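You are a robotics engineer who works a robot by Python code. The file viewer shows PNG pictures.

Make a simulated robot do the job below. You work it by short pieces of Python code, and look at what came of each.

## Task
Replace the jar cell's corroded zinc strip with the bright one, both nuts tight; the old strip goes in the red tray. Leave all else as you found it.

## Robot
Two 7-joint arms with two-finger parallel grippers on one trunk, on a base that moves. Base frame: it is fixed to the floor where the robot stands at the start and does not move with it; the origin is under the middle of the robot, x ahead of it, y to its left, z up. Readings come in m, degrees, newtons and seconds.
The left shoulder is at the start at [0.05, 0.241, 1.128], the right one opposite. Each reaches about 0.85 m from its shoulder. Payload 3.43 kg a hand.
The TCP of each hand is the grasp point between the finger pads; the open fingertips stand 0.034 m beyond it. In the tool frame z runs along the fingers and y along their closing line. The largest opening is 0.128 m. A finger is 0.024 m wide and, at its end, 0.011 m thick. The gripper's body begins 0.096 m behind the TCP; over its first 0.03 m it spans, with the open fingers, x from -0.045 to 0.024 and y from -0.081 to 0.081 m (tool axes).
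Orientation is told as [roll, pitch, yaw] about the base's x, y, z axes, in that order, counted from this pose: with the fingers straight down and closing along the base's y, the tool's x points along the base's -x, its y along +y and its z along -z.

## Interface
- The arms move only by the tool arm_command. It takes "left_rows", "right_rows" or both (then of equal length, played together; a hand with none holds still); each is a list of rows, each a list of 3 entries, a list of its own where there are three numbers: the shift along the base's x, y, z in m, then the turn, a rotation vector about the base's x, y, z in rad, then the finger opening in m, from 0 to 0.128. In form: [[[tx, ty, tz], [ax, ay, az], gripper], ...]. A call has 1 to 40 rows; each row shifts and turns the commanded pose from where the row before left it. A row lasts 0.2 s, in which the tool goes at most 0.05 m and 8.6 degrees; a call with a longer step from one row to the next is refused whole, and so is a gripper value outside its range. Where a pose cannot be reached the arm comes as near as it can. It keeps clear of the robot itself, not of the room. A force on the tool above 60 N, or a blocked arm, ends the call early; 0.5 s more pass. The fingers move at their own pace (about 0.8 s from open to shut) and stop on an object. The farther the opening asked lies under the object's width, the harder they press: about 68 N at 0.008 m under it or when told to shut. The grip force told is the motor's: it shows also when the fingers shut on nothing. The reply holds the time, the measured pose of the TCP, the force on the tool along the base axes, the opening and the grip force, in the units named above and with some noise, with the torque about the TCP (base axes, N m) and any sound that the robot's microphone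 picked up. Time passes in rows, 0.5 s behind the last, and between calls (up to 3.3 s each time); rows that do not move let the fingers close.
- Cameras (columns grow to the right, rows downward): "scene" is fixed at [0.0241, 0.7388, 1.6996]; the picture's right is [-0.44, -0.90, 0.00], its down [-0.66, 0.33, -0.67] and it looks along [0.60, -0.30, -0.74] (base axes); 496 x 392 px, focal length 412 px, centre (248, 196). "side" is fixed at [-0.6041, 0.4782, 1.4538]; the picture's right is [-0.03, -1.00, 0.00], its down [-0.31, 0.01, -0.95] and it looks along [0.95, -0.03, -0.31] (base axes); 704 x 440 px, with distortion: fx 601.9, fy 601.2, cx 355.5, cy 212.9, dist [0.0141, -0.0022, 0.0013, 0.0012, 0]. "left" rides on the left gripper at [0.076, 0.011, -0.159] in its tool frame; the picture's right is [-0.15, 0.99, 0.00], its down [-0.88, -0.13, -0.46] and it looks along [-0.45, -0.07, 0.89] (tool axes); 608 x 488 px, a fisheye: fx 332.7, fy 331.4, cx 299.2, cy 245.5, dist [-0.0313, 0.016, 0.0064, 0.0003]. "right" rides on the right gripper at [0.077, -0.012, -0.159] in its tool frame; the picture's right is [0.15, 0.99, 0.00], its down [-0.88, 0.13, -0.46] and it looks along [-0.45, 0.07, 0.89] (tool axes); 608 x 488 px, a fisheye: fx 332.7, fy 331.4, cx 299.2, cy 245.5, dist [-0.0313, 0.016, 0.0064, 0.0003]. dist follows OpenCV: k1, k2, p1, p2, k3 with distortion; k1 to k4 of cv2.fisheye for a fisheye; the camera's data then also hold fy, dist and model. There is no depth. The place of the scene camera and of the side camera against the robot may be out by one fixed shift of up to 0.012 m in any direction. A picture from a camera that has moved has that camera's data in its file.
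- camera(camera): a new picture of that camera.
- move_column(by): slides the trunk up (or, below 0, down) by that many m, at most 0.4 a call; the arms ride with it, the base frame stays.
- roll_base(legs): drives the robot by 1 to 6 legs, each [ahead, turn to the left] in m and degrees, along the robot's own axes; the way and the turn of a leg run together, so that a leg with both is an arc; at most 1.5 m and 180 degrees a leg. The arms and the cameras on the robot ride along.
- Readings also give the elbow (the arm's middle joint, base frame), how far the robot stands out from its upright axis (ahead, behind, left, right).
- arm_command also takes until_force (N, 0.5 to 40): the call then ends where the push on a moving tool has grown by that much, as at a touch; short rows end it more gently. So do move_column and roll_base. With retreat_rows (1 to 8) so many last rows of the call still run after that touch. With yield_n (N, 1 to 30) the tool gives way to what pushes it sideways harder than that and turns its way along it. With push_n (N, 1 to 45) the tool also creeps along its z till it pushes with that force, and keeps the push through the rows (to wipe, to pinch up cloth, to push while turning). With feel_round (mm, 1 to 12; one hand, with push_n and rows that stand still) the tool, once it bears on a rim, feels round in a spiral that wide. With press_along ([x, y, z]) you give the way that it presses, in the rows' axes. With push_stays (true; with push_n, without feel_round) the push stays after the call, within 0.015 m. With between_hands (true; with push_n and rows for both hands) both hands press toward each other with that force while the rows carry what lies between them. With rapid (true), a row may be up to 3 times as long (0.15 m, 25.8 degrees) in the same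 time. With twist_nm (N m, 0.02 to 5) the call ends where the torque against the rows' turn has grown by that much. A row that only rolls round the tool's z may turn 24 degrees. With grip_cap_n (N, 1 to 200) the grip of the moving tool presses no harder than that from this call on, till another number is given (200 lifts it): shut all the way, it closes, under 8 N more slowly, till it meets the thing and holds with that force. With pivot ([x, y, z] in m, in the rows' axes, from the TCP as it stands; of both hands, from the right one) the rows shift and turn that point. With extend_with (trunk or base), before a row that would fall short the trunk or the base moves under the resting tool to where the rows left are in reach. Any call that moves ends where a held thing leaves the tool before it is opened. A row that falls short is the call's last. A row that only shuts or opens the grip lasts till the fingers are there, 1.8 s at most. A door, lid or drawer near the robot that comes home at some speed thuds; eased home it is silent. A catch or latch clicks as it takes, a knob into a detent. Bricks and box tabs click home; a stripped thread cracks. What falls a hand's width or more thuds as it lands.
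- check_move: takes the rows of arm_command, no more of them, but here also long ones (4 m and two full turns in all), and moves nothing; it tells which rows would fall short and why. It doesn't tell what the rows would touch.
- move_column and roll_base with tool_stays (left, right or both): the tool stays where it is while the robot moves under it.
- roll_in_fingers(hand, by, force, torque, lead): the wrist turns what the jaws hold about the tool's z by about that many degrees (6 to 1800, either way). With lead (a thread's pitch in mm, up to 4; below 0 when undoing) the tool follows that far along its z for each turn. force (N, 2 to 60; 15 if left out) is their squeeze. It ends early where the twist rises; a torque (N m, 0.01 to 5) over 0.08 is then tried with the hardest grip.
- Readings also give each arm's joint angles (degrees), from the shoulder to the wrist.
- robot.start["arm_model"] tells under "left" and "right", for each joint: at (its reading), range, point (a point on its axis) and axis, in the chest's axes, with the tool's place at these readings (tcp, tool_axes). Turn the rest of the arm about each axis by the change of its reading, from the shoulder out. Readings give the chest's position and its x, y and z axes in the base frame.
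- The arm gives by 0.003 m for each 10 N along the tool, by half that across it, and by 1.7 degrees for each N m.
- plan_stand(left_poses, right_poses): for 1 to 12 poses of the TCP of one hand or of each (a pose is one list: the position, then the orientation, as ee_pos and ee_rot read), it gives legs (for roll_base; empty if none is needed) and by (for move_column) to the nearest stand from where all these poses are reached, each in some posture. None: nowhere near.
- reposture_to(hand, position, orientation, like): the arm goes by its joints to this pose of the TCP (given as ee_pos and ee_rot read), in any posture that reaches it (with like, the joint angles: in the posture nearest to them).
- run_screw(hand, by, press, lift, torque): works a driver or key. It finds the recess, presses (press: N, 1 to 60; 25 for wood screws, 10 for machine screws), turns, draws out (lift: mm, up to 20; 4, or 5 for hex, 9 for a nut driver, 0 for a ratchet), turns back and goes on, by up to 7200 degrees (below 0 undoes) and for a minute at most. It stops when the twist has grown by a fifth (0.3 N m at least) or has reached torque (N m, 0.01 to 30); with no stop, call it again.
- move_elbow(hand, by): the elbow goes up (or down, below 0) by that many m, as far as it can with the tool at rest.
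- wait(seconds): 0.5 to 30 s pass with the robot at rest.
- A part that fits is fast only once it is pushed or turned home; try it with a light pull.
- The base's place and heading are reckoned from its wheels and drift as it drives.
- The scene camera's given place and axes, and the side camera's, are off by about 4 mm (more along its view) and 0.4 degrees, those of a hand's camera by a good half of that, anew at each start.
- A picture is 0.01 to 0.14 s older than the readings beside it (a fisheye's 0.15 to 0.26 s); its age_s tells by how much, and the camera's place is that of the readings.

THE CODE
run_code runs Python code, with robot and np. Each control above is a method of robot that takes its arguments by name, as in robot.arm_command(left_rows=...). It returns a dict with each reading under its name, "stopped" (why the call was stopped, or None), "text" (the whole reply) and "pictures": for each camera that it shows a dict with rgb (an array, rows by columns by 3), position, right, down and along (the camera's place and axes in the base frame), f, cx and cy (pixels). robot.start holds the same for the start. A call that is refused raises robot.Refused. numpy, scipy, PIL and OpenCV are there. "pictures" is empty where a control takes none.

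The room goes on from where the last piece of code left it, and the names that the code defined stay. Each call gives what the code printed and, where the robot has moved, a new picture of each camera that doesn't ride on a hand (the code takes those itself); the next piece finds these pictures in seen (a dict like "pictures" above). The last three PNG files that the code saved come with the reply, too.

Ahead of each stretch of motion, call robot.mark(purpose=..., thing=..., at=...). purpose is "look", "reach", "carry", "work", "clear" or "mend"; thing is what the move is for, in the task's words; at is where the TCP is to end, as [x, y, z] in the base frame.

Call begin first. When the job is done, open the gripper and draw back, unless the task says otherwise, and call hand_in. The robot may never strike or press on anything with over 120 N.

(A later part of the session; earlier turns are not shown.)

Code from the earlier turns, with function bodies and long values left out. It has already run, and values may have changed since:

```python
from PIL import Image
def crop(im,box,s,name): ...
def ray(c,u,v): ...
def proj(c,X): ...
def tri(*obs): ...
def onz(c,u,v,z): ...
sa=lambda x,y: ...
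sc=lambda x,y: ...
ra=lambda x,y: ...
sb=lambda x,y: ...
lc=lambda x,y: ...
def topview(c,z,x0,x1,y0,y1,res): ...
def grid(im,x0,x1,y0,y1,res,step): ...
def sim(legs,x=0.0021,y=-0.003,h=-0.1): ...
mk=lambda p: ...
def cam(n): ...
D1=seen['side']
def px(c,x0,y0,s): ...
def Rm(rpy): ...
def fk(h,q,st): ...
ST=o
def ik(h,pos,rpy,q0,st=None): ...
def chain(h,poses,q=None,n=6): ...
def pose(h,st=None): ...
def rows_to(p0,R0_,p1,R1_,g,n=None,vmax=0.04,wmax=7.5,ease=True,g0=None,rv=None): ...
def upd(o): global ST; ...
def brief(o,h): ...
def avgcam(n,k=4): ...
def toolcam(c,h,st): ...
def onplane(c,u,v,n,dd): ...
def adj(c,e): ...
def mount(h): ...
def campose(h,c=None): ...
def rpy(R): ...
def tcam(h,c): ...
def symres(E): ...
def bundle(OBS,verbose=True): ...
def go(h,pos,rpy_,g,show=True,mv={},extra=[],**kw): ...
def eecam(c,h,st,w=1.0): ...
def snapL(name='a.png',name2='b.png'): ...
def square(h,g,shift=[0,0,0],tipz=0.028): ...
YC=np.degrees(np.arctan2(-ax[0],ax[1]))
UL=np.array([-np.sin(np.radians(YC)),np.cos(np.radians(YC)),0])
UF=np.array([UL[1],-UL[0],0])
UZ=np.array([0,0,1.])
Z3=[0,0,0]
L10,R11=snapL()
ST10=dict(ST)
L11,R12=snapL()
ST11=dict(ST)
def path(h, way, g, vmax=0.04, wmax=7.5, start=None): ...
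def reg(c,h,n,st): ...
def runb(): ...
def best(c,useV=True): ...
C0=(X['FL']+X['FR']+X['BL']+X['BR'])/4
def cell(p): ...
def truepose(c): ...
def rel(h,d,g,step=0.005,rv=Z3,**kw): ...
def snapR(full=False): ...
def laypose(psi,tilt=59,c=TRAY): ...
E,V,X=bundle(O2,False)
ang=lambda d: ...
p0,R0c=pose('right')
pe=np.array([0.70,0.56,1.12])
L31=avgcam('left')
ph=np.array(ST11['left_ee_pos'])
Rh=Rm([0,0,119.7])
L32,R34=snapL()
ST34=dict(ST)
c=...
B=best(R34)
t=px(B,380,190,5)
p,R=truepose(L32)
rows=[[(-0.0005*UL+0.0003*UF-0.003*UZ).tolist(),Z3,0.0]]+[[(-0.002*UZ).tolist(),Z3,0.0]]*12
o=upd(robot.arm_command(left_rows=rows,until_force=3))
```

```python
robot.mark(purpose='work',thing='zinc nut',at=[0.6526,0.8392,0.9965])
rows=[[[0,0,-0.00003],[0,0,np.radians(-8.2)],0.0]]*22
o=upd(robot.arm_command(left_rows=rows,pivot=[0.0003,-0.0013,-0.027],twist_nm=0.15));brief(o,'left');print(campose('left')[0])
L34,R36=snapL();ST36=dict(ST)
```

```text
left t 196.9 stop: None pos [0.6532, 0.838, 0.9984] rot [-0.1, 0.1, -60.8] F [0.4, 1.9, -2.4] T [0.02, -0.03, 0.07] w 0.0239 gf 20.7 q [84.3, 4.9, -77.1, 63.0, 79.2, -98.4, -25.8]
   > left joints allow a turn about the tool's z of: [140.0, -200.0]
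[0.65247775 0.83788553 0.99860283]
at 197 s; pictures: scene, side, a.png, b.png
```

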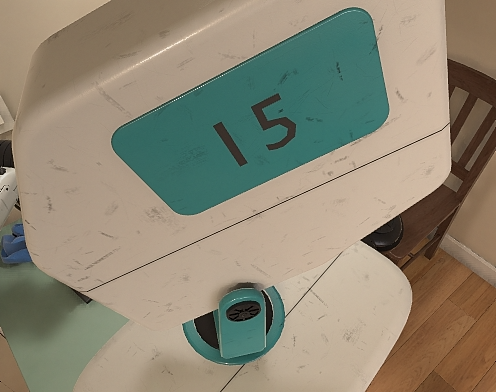

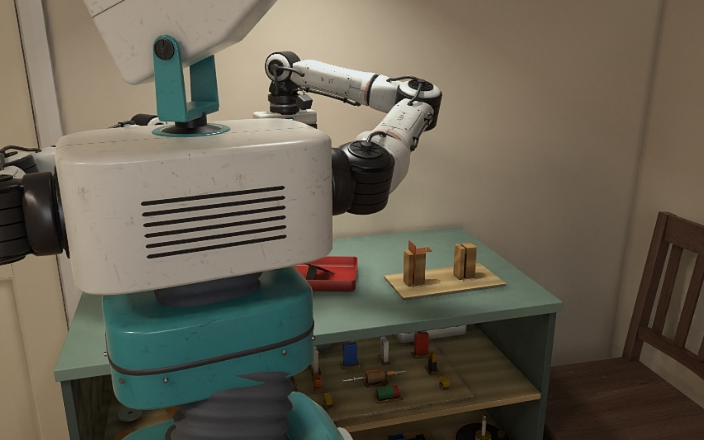

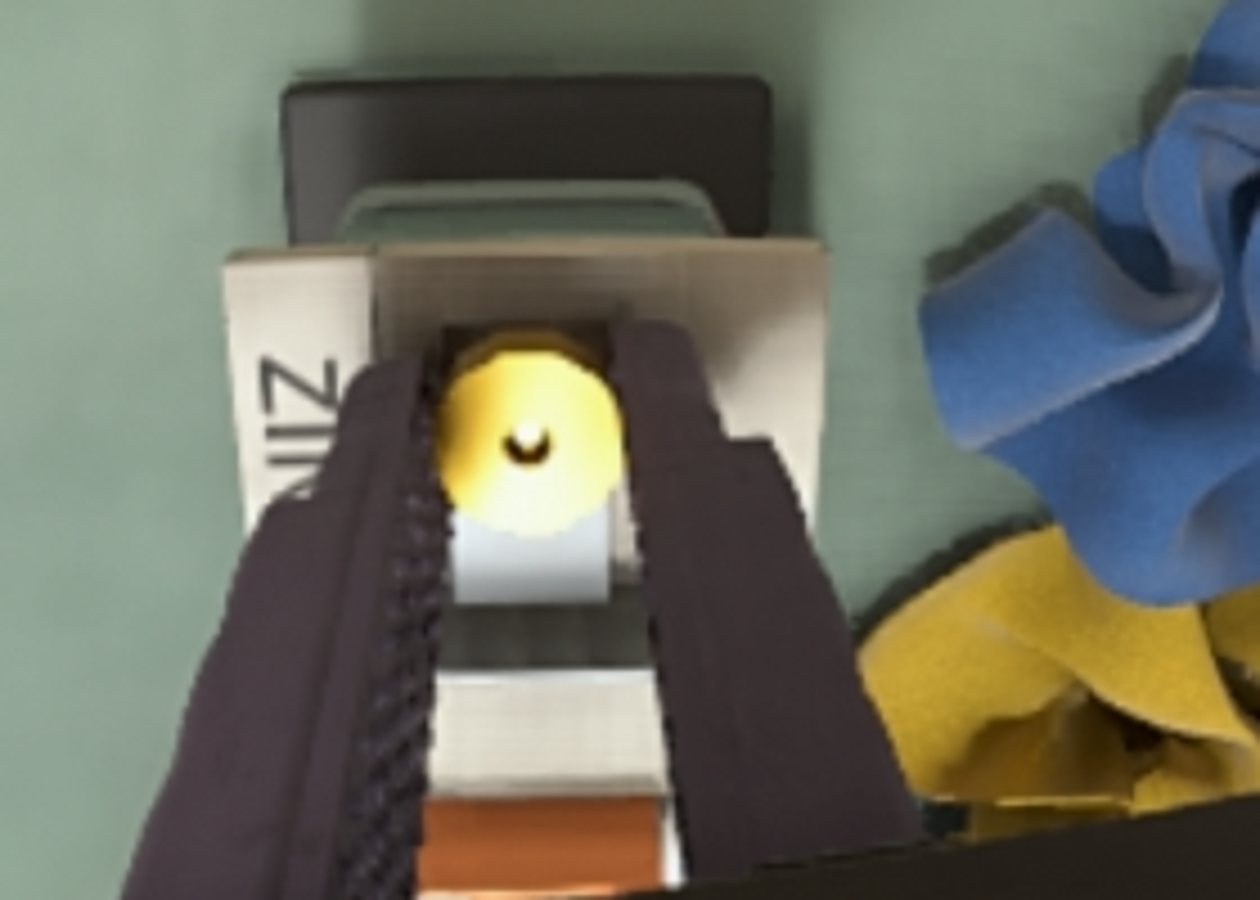

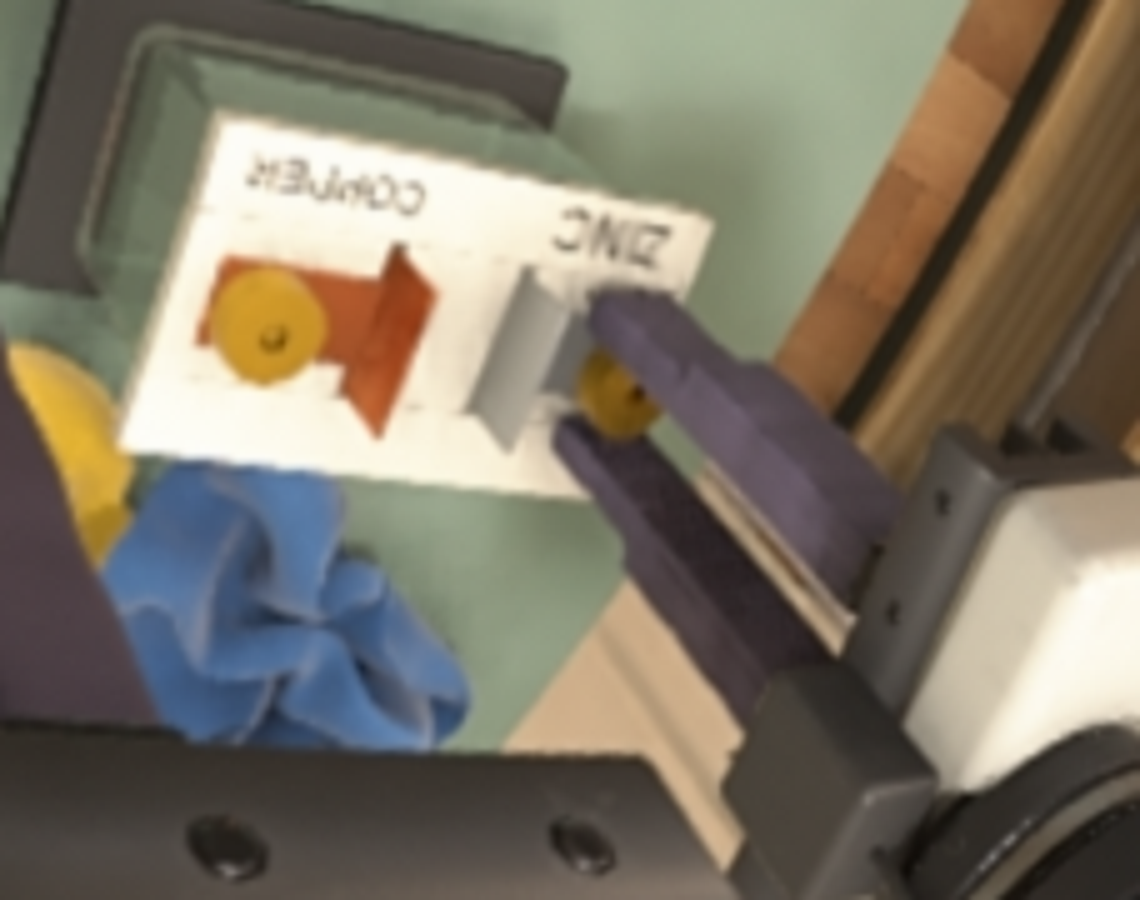

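```python
o=upd(robot.arm_command(left_rows=[[Z3,Z3,0.033],[[-0.0004,0.0013,0.0008],Z3,0.033]]));brief(o,'left')
o=upd(robot.roll_in_fingers(hand='left',by=1800,force=20,lead=0.8,torque=0.3));brief(o,'left');print(o['left_elbow'],campose('left')[0])
L35,R37=snapL();ST37=dict(ST)
```

```text
left t 197.9 stop: None pos [0.6522, 0.8371, 0.9993] rot [-0.1, 0.1, -60.8] F [0.4, 0.4, -0.4] T [0.01, 0.01, -0.01] w 0.033 gf 0.1 q [84.3, 5.1, -77.0, 63.3, 79.2, -98.6, -25.7]
   > left joints allow a turn about the tool's z of: [140.0, -200.0]
left t 264.2 stop: the twist at the wrist rose to the torque asked for pos [0.6515, 0.8397, 0.9964] rot [-0.3, 0.2, -9.7] F [0.1, -0.4, 0.0] T [0.03, -0.02, 0.0] w 0.0381 gf 0.1 q [67.1, -4.6, -43.5, 63.0, 43.2, -116.1, 14.8]
   > fingers rolled: 1267.0
   > strokes: 11
   > stopped: the twist at the wrist rose to the torque asked for
[0.396, 0.9447, 1.1142] [0.65159361 0.84082031 0.99685467]
at 264 s; pictures: scene, side, a.png, b.png
```

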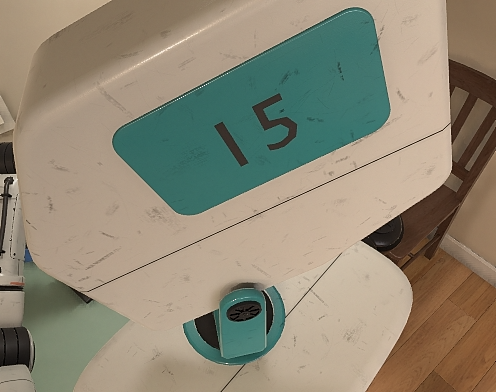

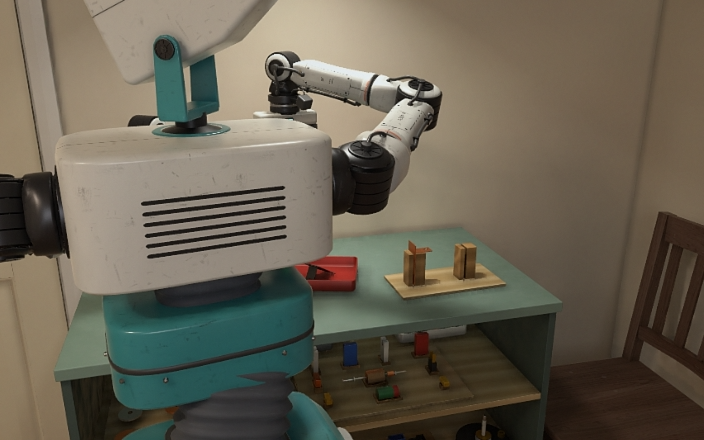

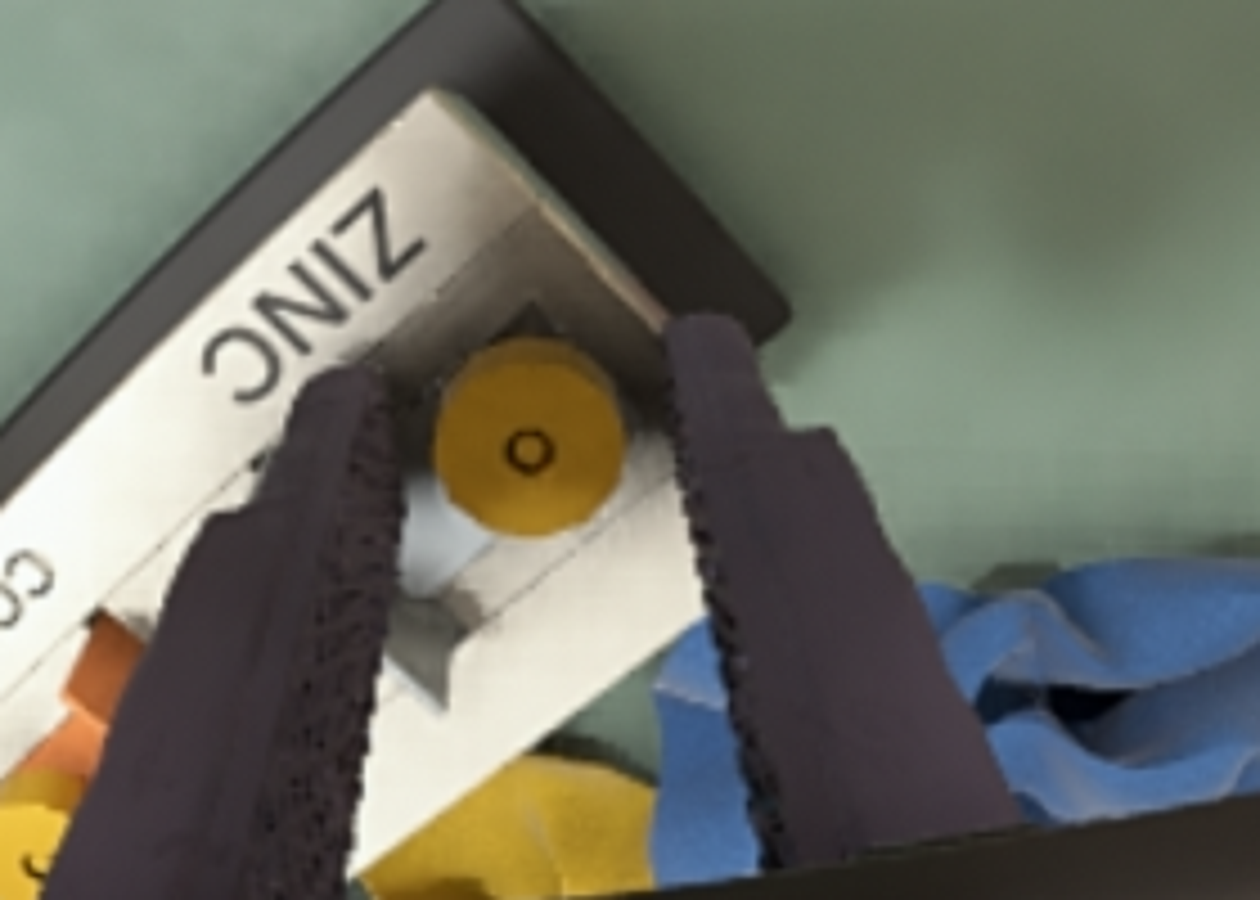

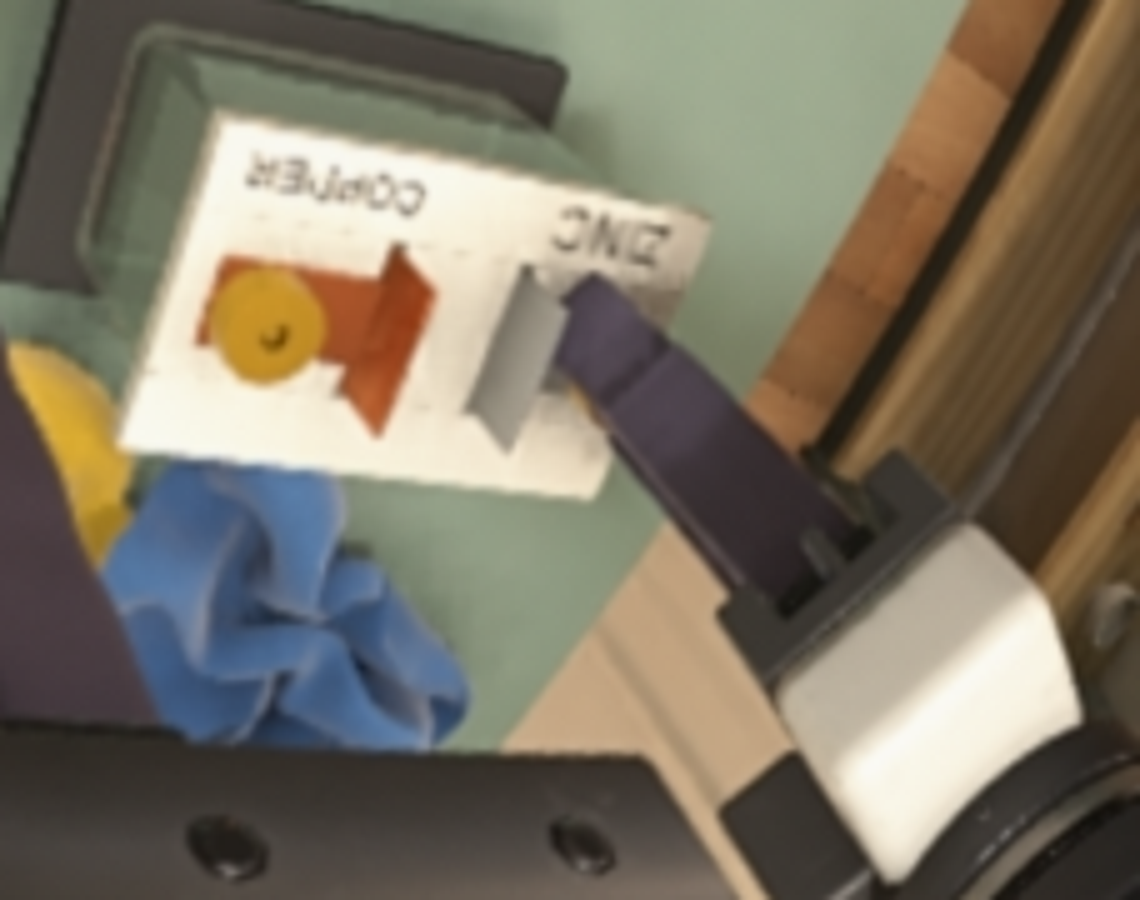

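```python
p0,R0c=pose('left');pe=np.array([0.585,0.885,1.11])
rows=[[(0.008*UZ).tolist(),Z3,0.038],[(0.016*UZ).tolist(),Z3,0.038]]+path('left',[(p0+0.05*UZ+[-0.004,0.003,0],R0c),(pe,R0c)],0.038,vmax=0.03,start=(p0+0.024*UZ,R0c))
for r_ in rows[4:]: r_[2]=0.08
c=robot.check_move(left_rows=rows);print(c['text']);assert 'every row' in c['text']
robot.mark(purpose='clear',thing='zinc nut',at=pe.tolist())
o=upd(robot.arm_command(left_rows=rows));print(o['text'])
L36=avgcam('left');R38=avgcam('right');ST38=dict(ST);reg(L36,'left','L36',ST38);reg(R38,'right','R38',ST38)
Image.fromarray(np.hstack([L36['rgb'],R38['rgb']])).save('a.png')
crop(L36['rgb'],(150,140,330,320),6,'b.png');crop(R38['rgb'],(380,185,540,300),8,'c.png')
```

```text
every row is in reach
clock: 266.3
left_ee_pos: [0.5841, 0.8834, 1.1097]
left_ee_rot: [-0.4, 0.3, -9.7]
left_contact_force: [0.1, 0.2, -1.3]
left_torque: [0.01, 0.03, 0.0]
left_grip_width: 0.0803
left_grip_force: 0.0
left_joint angles: [89.4, 17.3, -65.8, 81.3, 86.0, -113.8, 31.9]
left_elbow: [0.3657, 1.0498, 1.2282]
right_ee_pos: [0.6995, 0.5623, 1.1202]
right_ee_rot: [0.0, -0.1, 23.7]
right_contact_force: [-0.3, -0.3, 0.1]
right_torque: [0.02, 0.02, -0.01]
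right_grip_width: 0.0385
right_grip_force: 0.0
right_joint angles: [108.1, 47.9, -91.2, 92.2, -77.2, 101.6, -136.6]
right_elbow: [0.5685, 0.2975, 1.2929]
left joints allow a turn about the tool's z of: [200.0, -140.0]
trunk travel left (down, up): [-0.392, 0.009]
robot x, y, heading: [0.1573, 0.6317, 21.4]
stands out: [0.548, 0.28, 0.387, 0.521]
chest position: [0.1566, 0.6295, 1.2225]
chest axes: [[0.9295, 0.3688, 0.0], [-0.3688, 0.9295, 0.0], [0.0, 0.0, 1.0]]
at 266 s; pictures: scene, side, a.png, b.png, c.png
```

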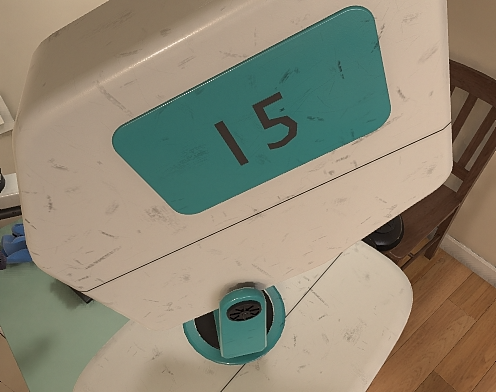

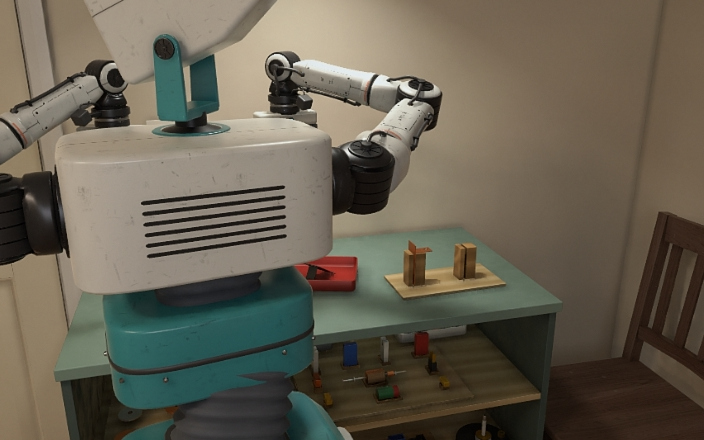

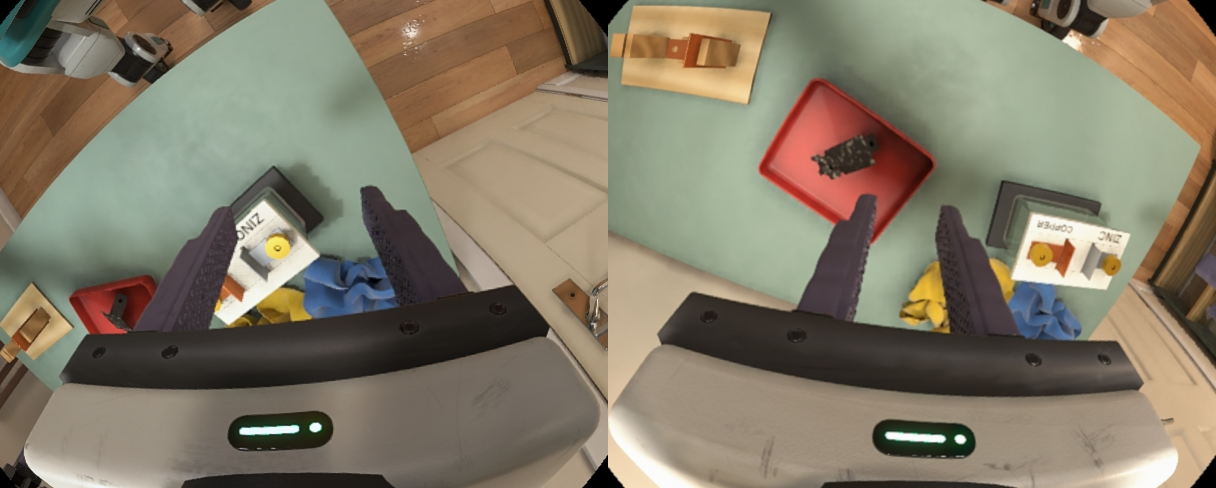

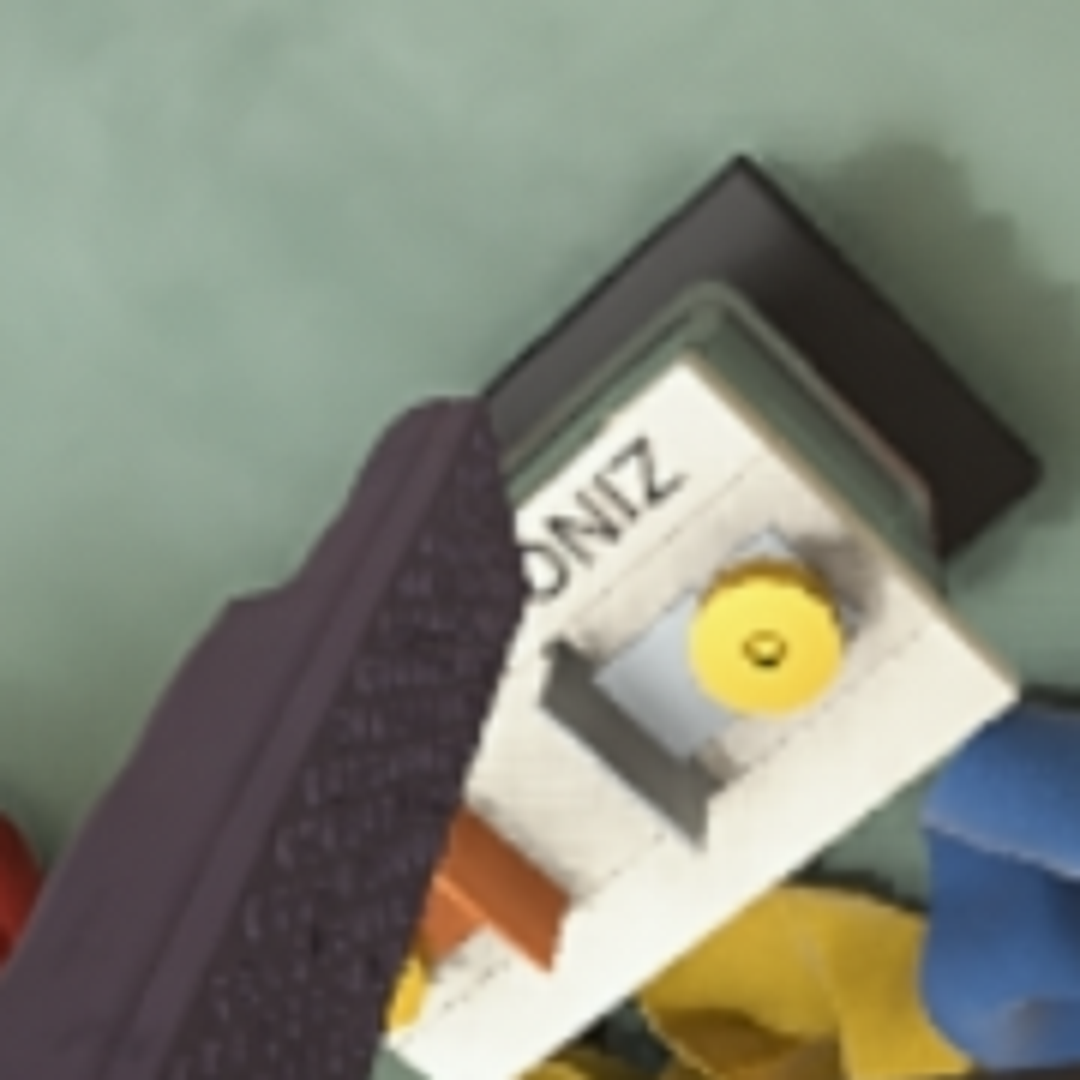

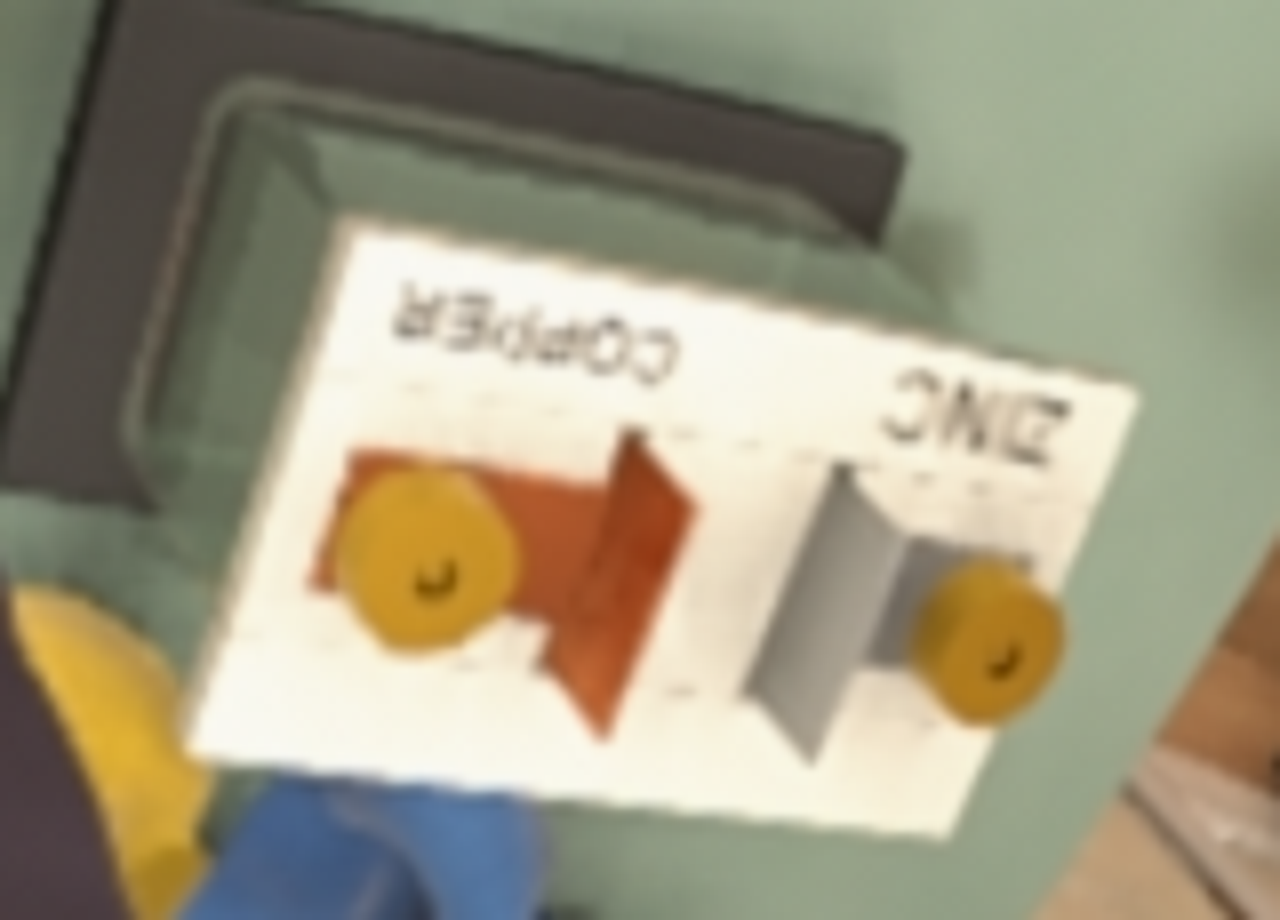

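```python
a=px(best(L36),150,140,6);b=px(best(R38),380,185,8)
for k,u,v in [('nutZ',(765,650),(1000,657)),('FL',(682,362),(1141,392)),('BL',(1019,697),(947,840)),('ztb',(699,848),(813,766))]:
    P_,e=tri(a(*u),b(*v));print(k,cell(P_),'before',cell(X[k]),e)
Image.fromarray(np.vstack([np.array(Image.fromarray(i['rgb']).crop((260,220,520,310)).resize((1300,450),Image.BICUBIC)) for i in (D1,seen['side'])])).save('a.png')
```

```text
nutZ [ 0.5 53.6 14.8] before [-0.1 53.9 15.2] [0.0005, 0.0005]
FL [-42.9  74.4  -0.3] before [-43.1  75.2   0.2] [0.0009, 0.0009]
BL [43.5 74.9 -0.8] before [43.  74.7 -0.2] [0.0009, 0.0009]
ztb [19.7 20.1 21.1] before [19.3 19.7 21.6] [0.0011, 0.0011]
at 266 s; pictures: a.png
```

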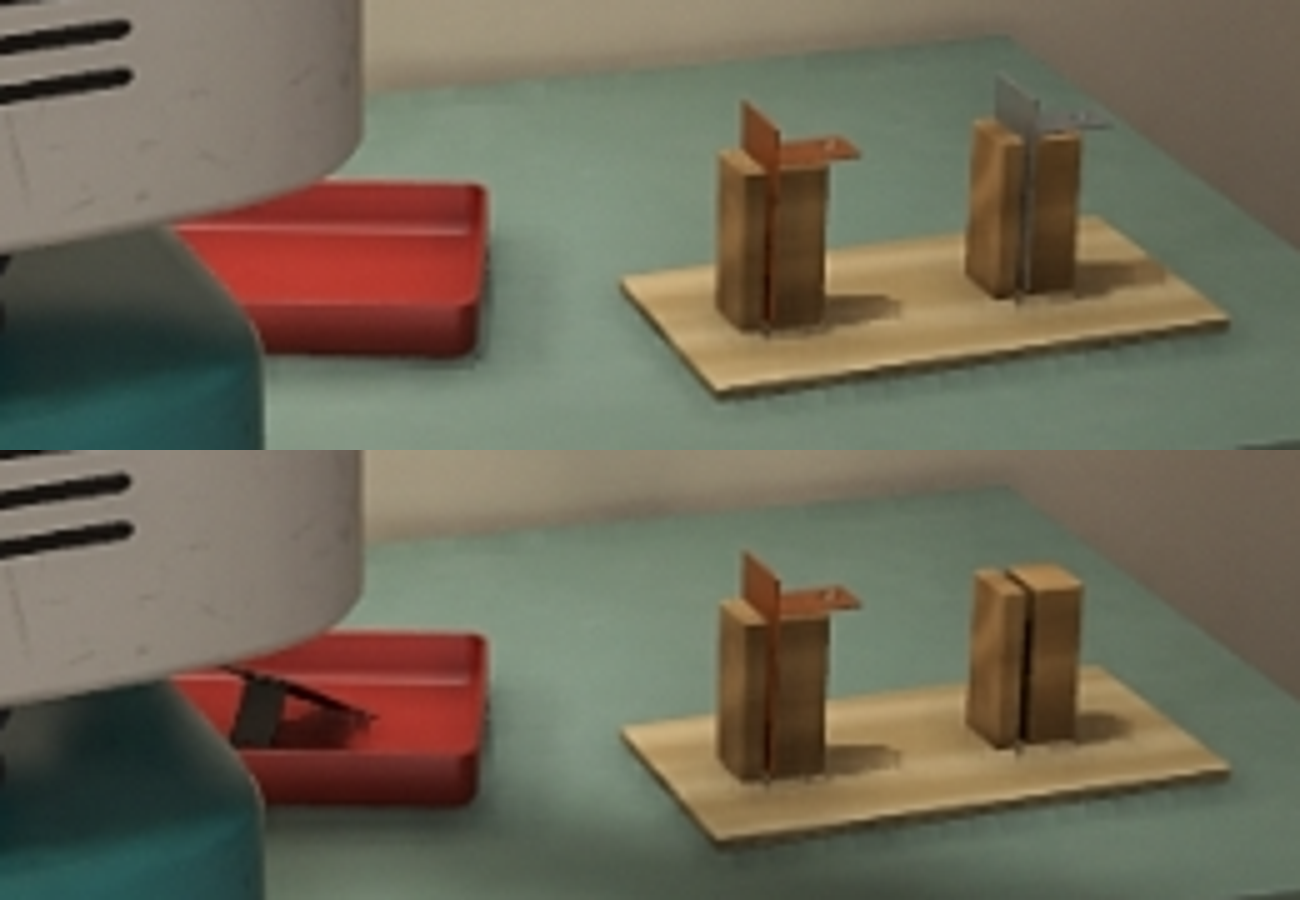

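Request:
hand_in()

```text
Handed in.
```

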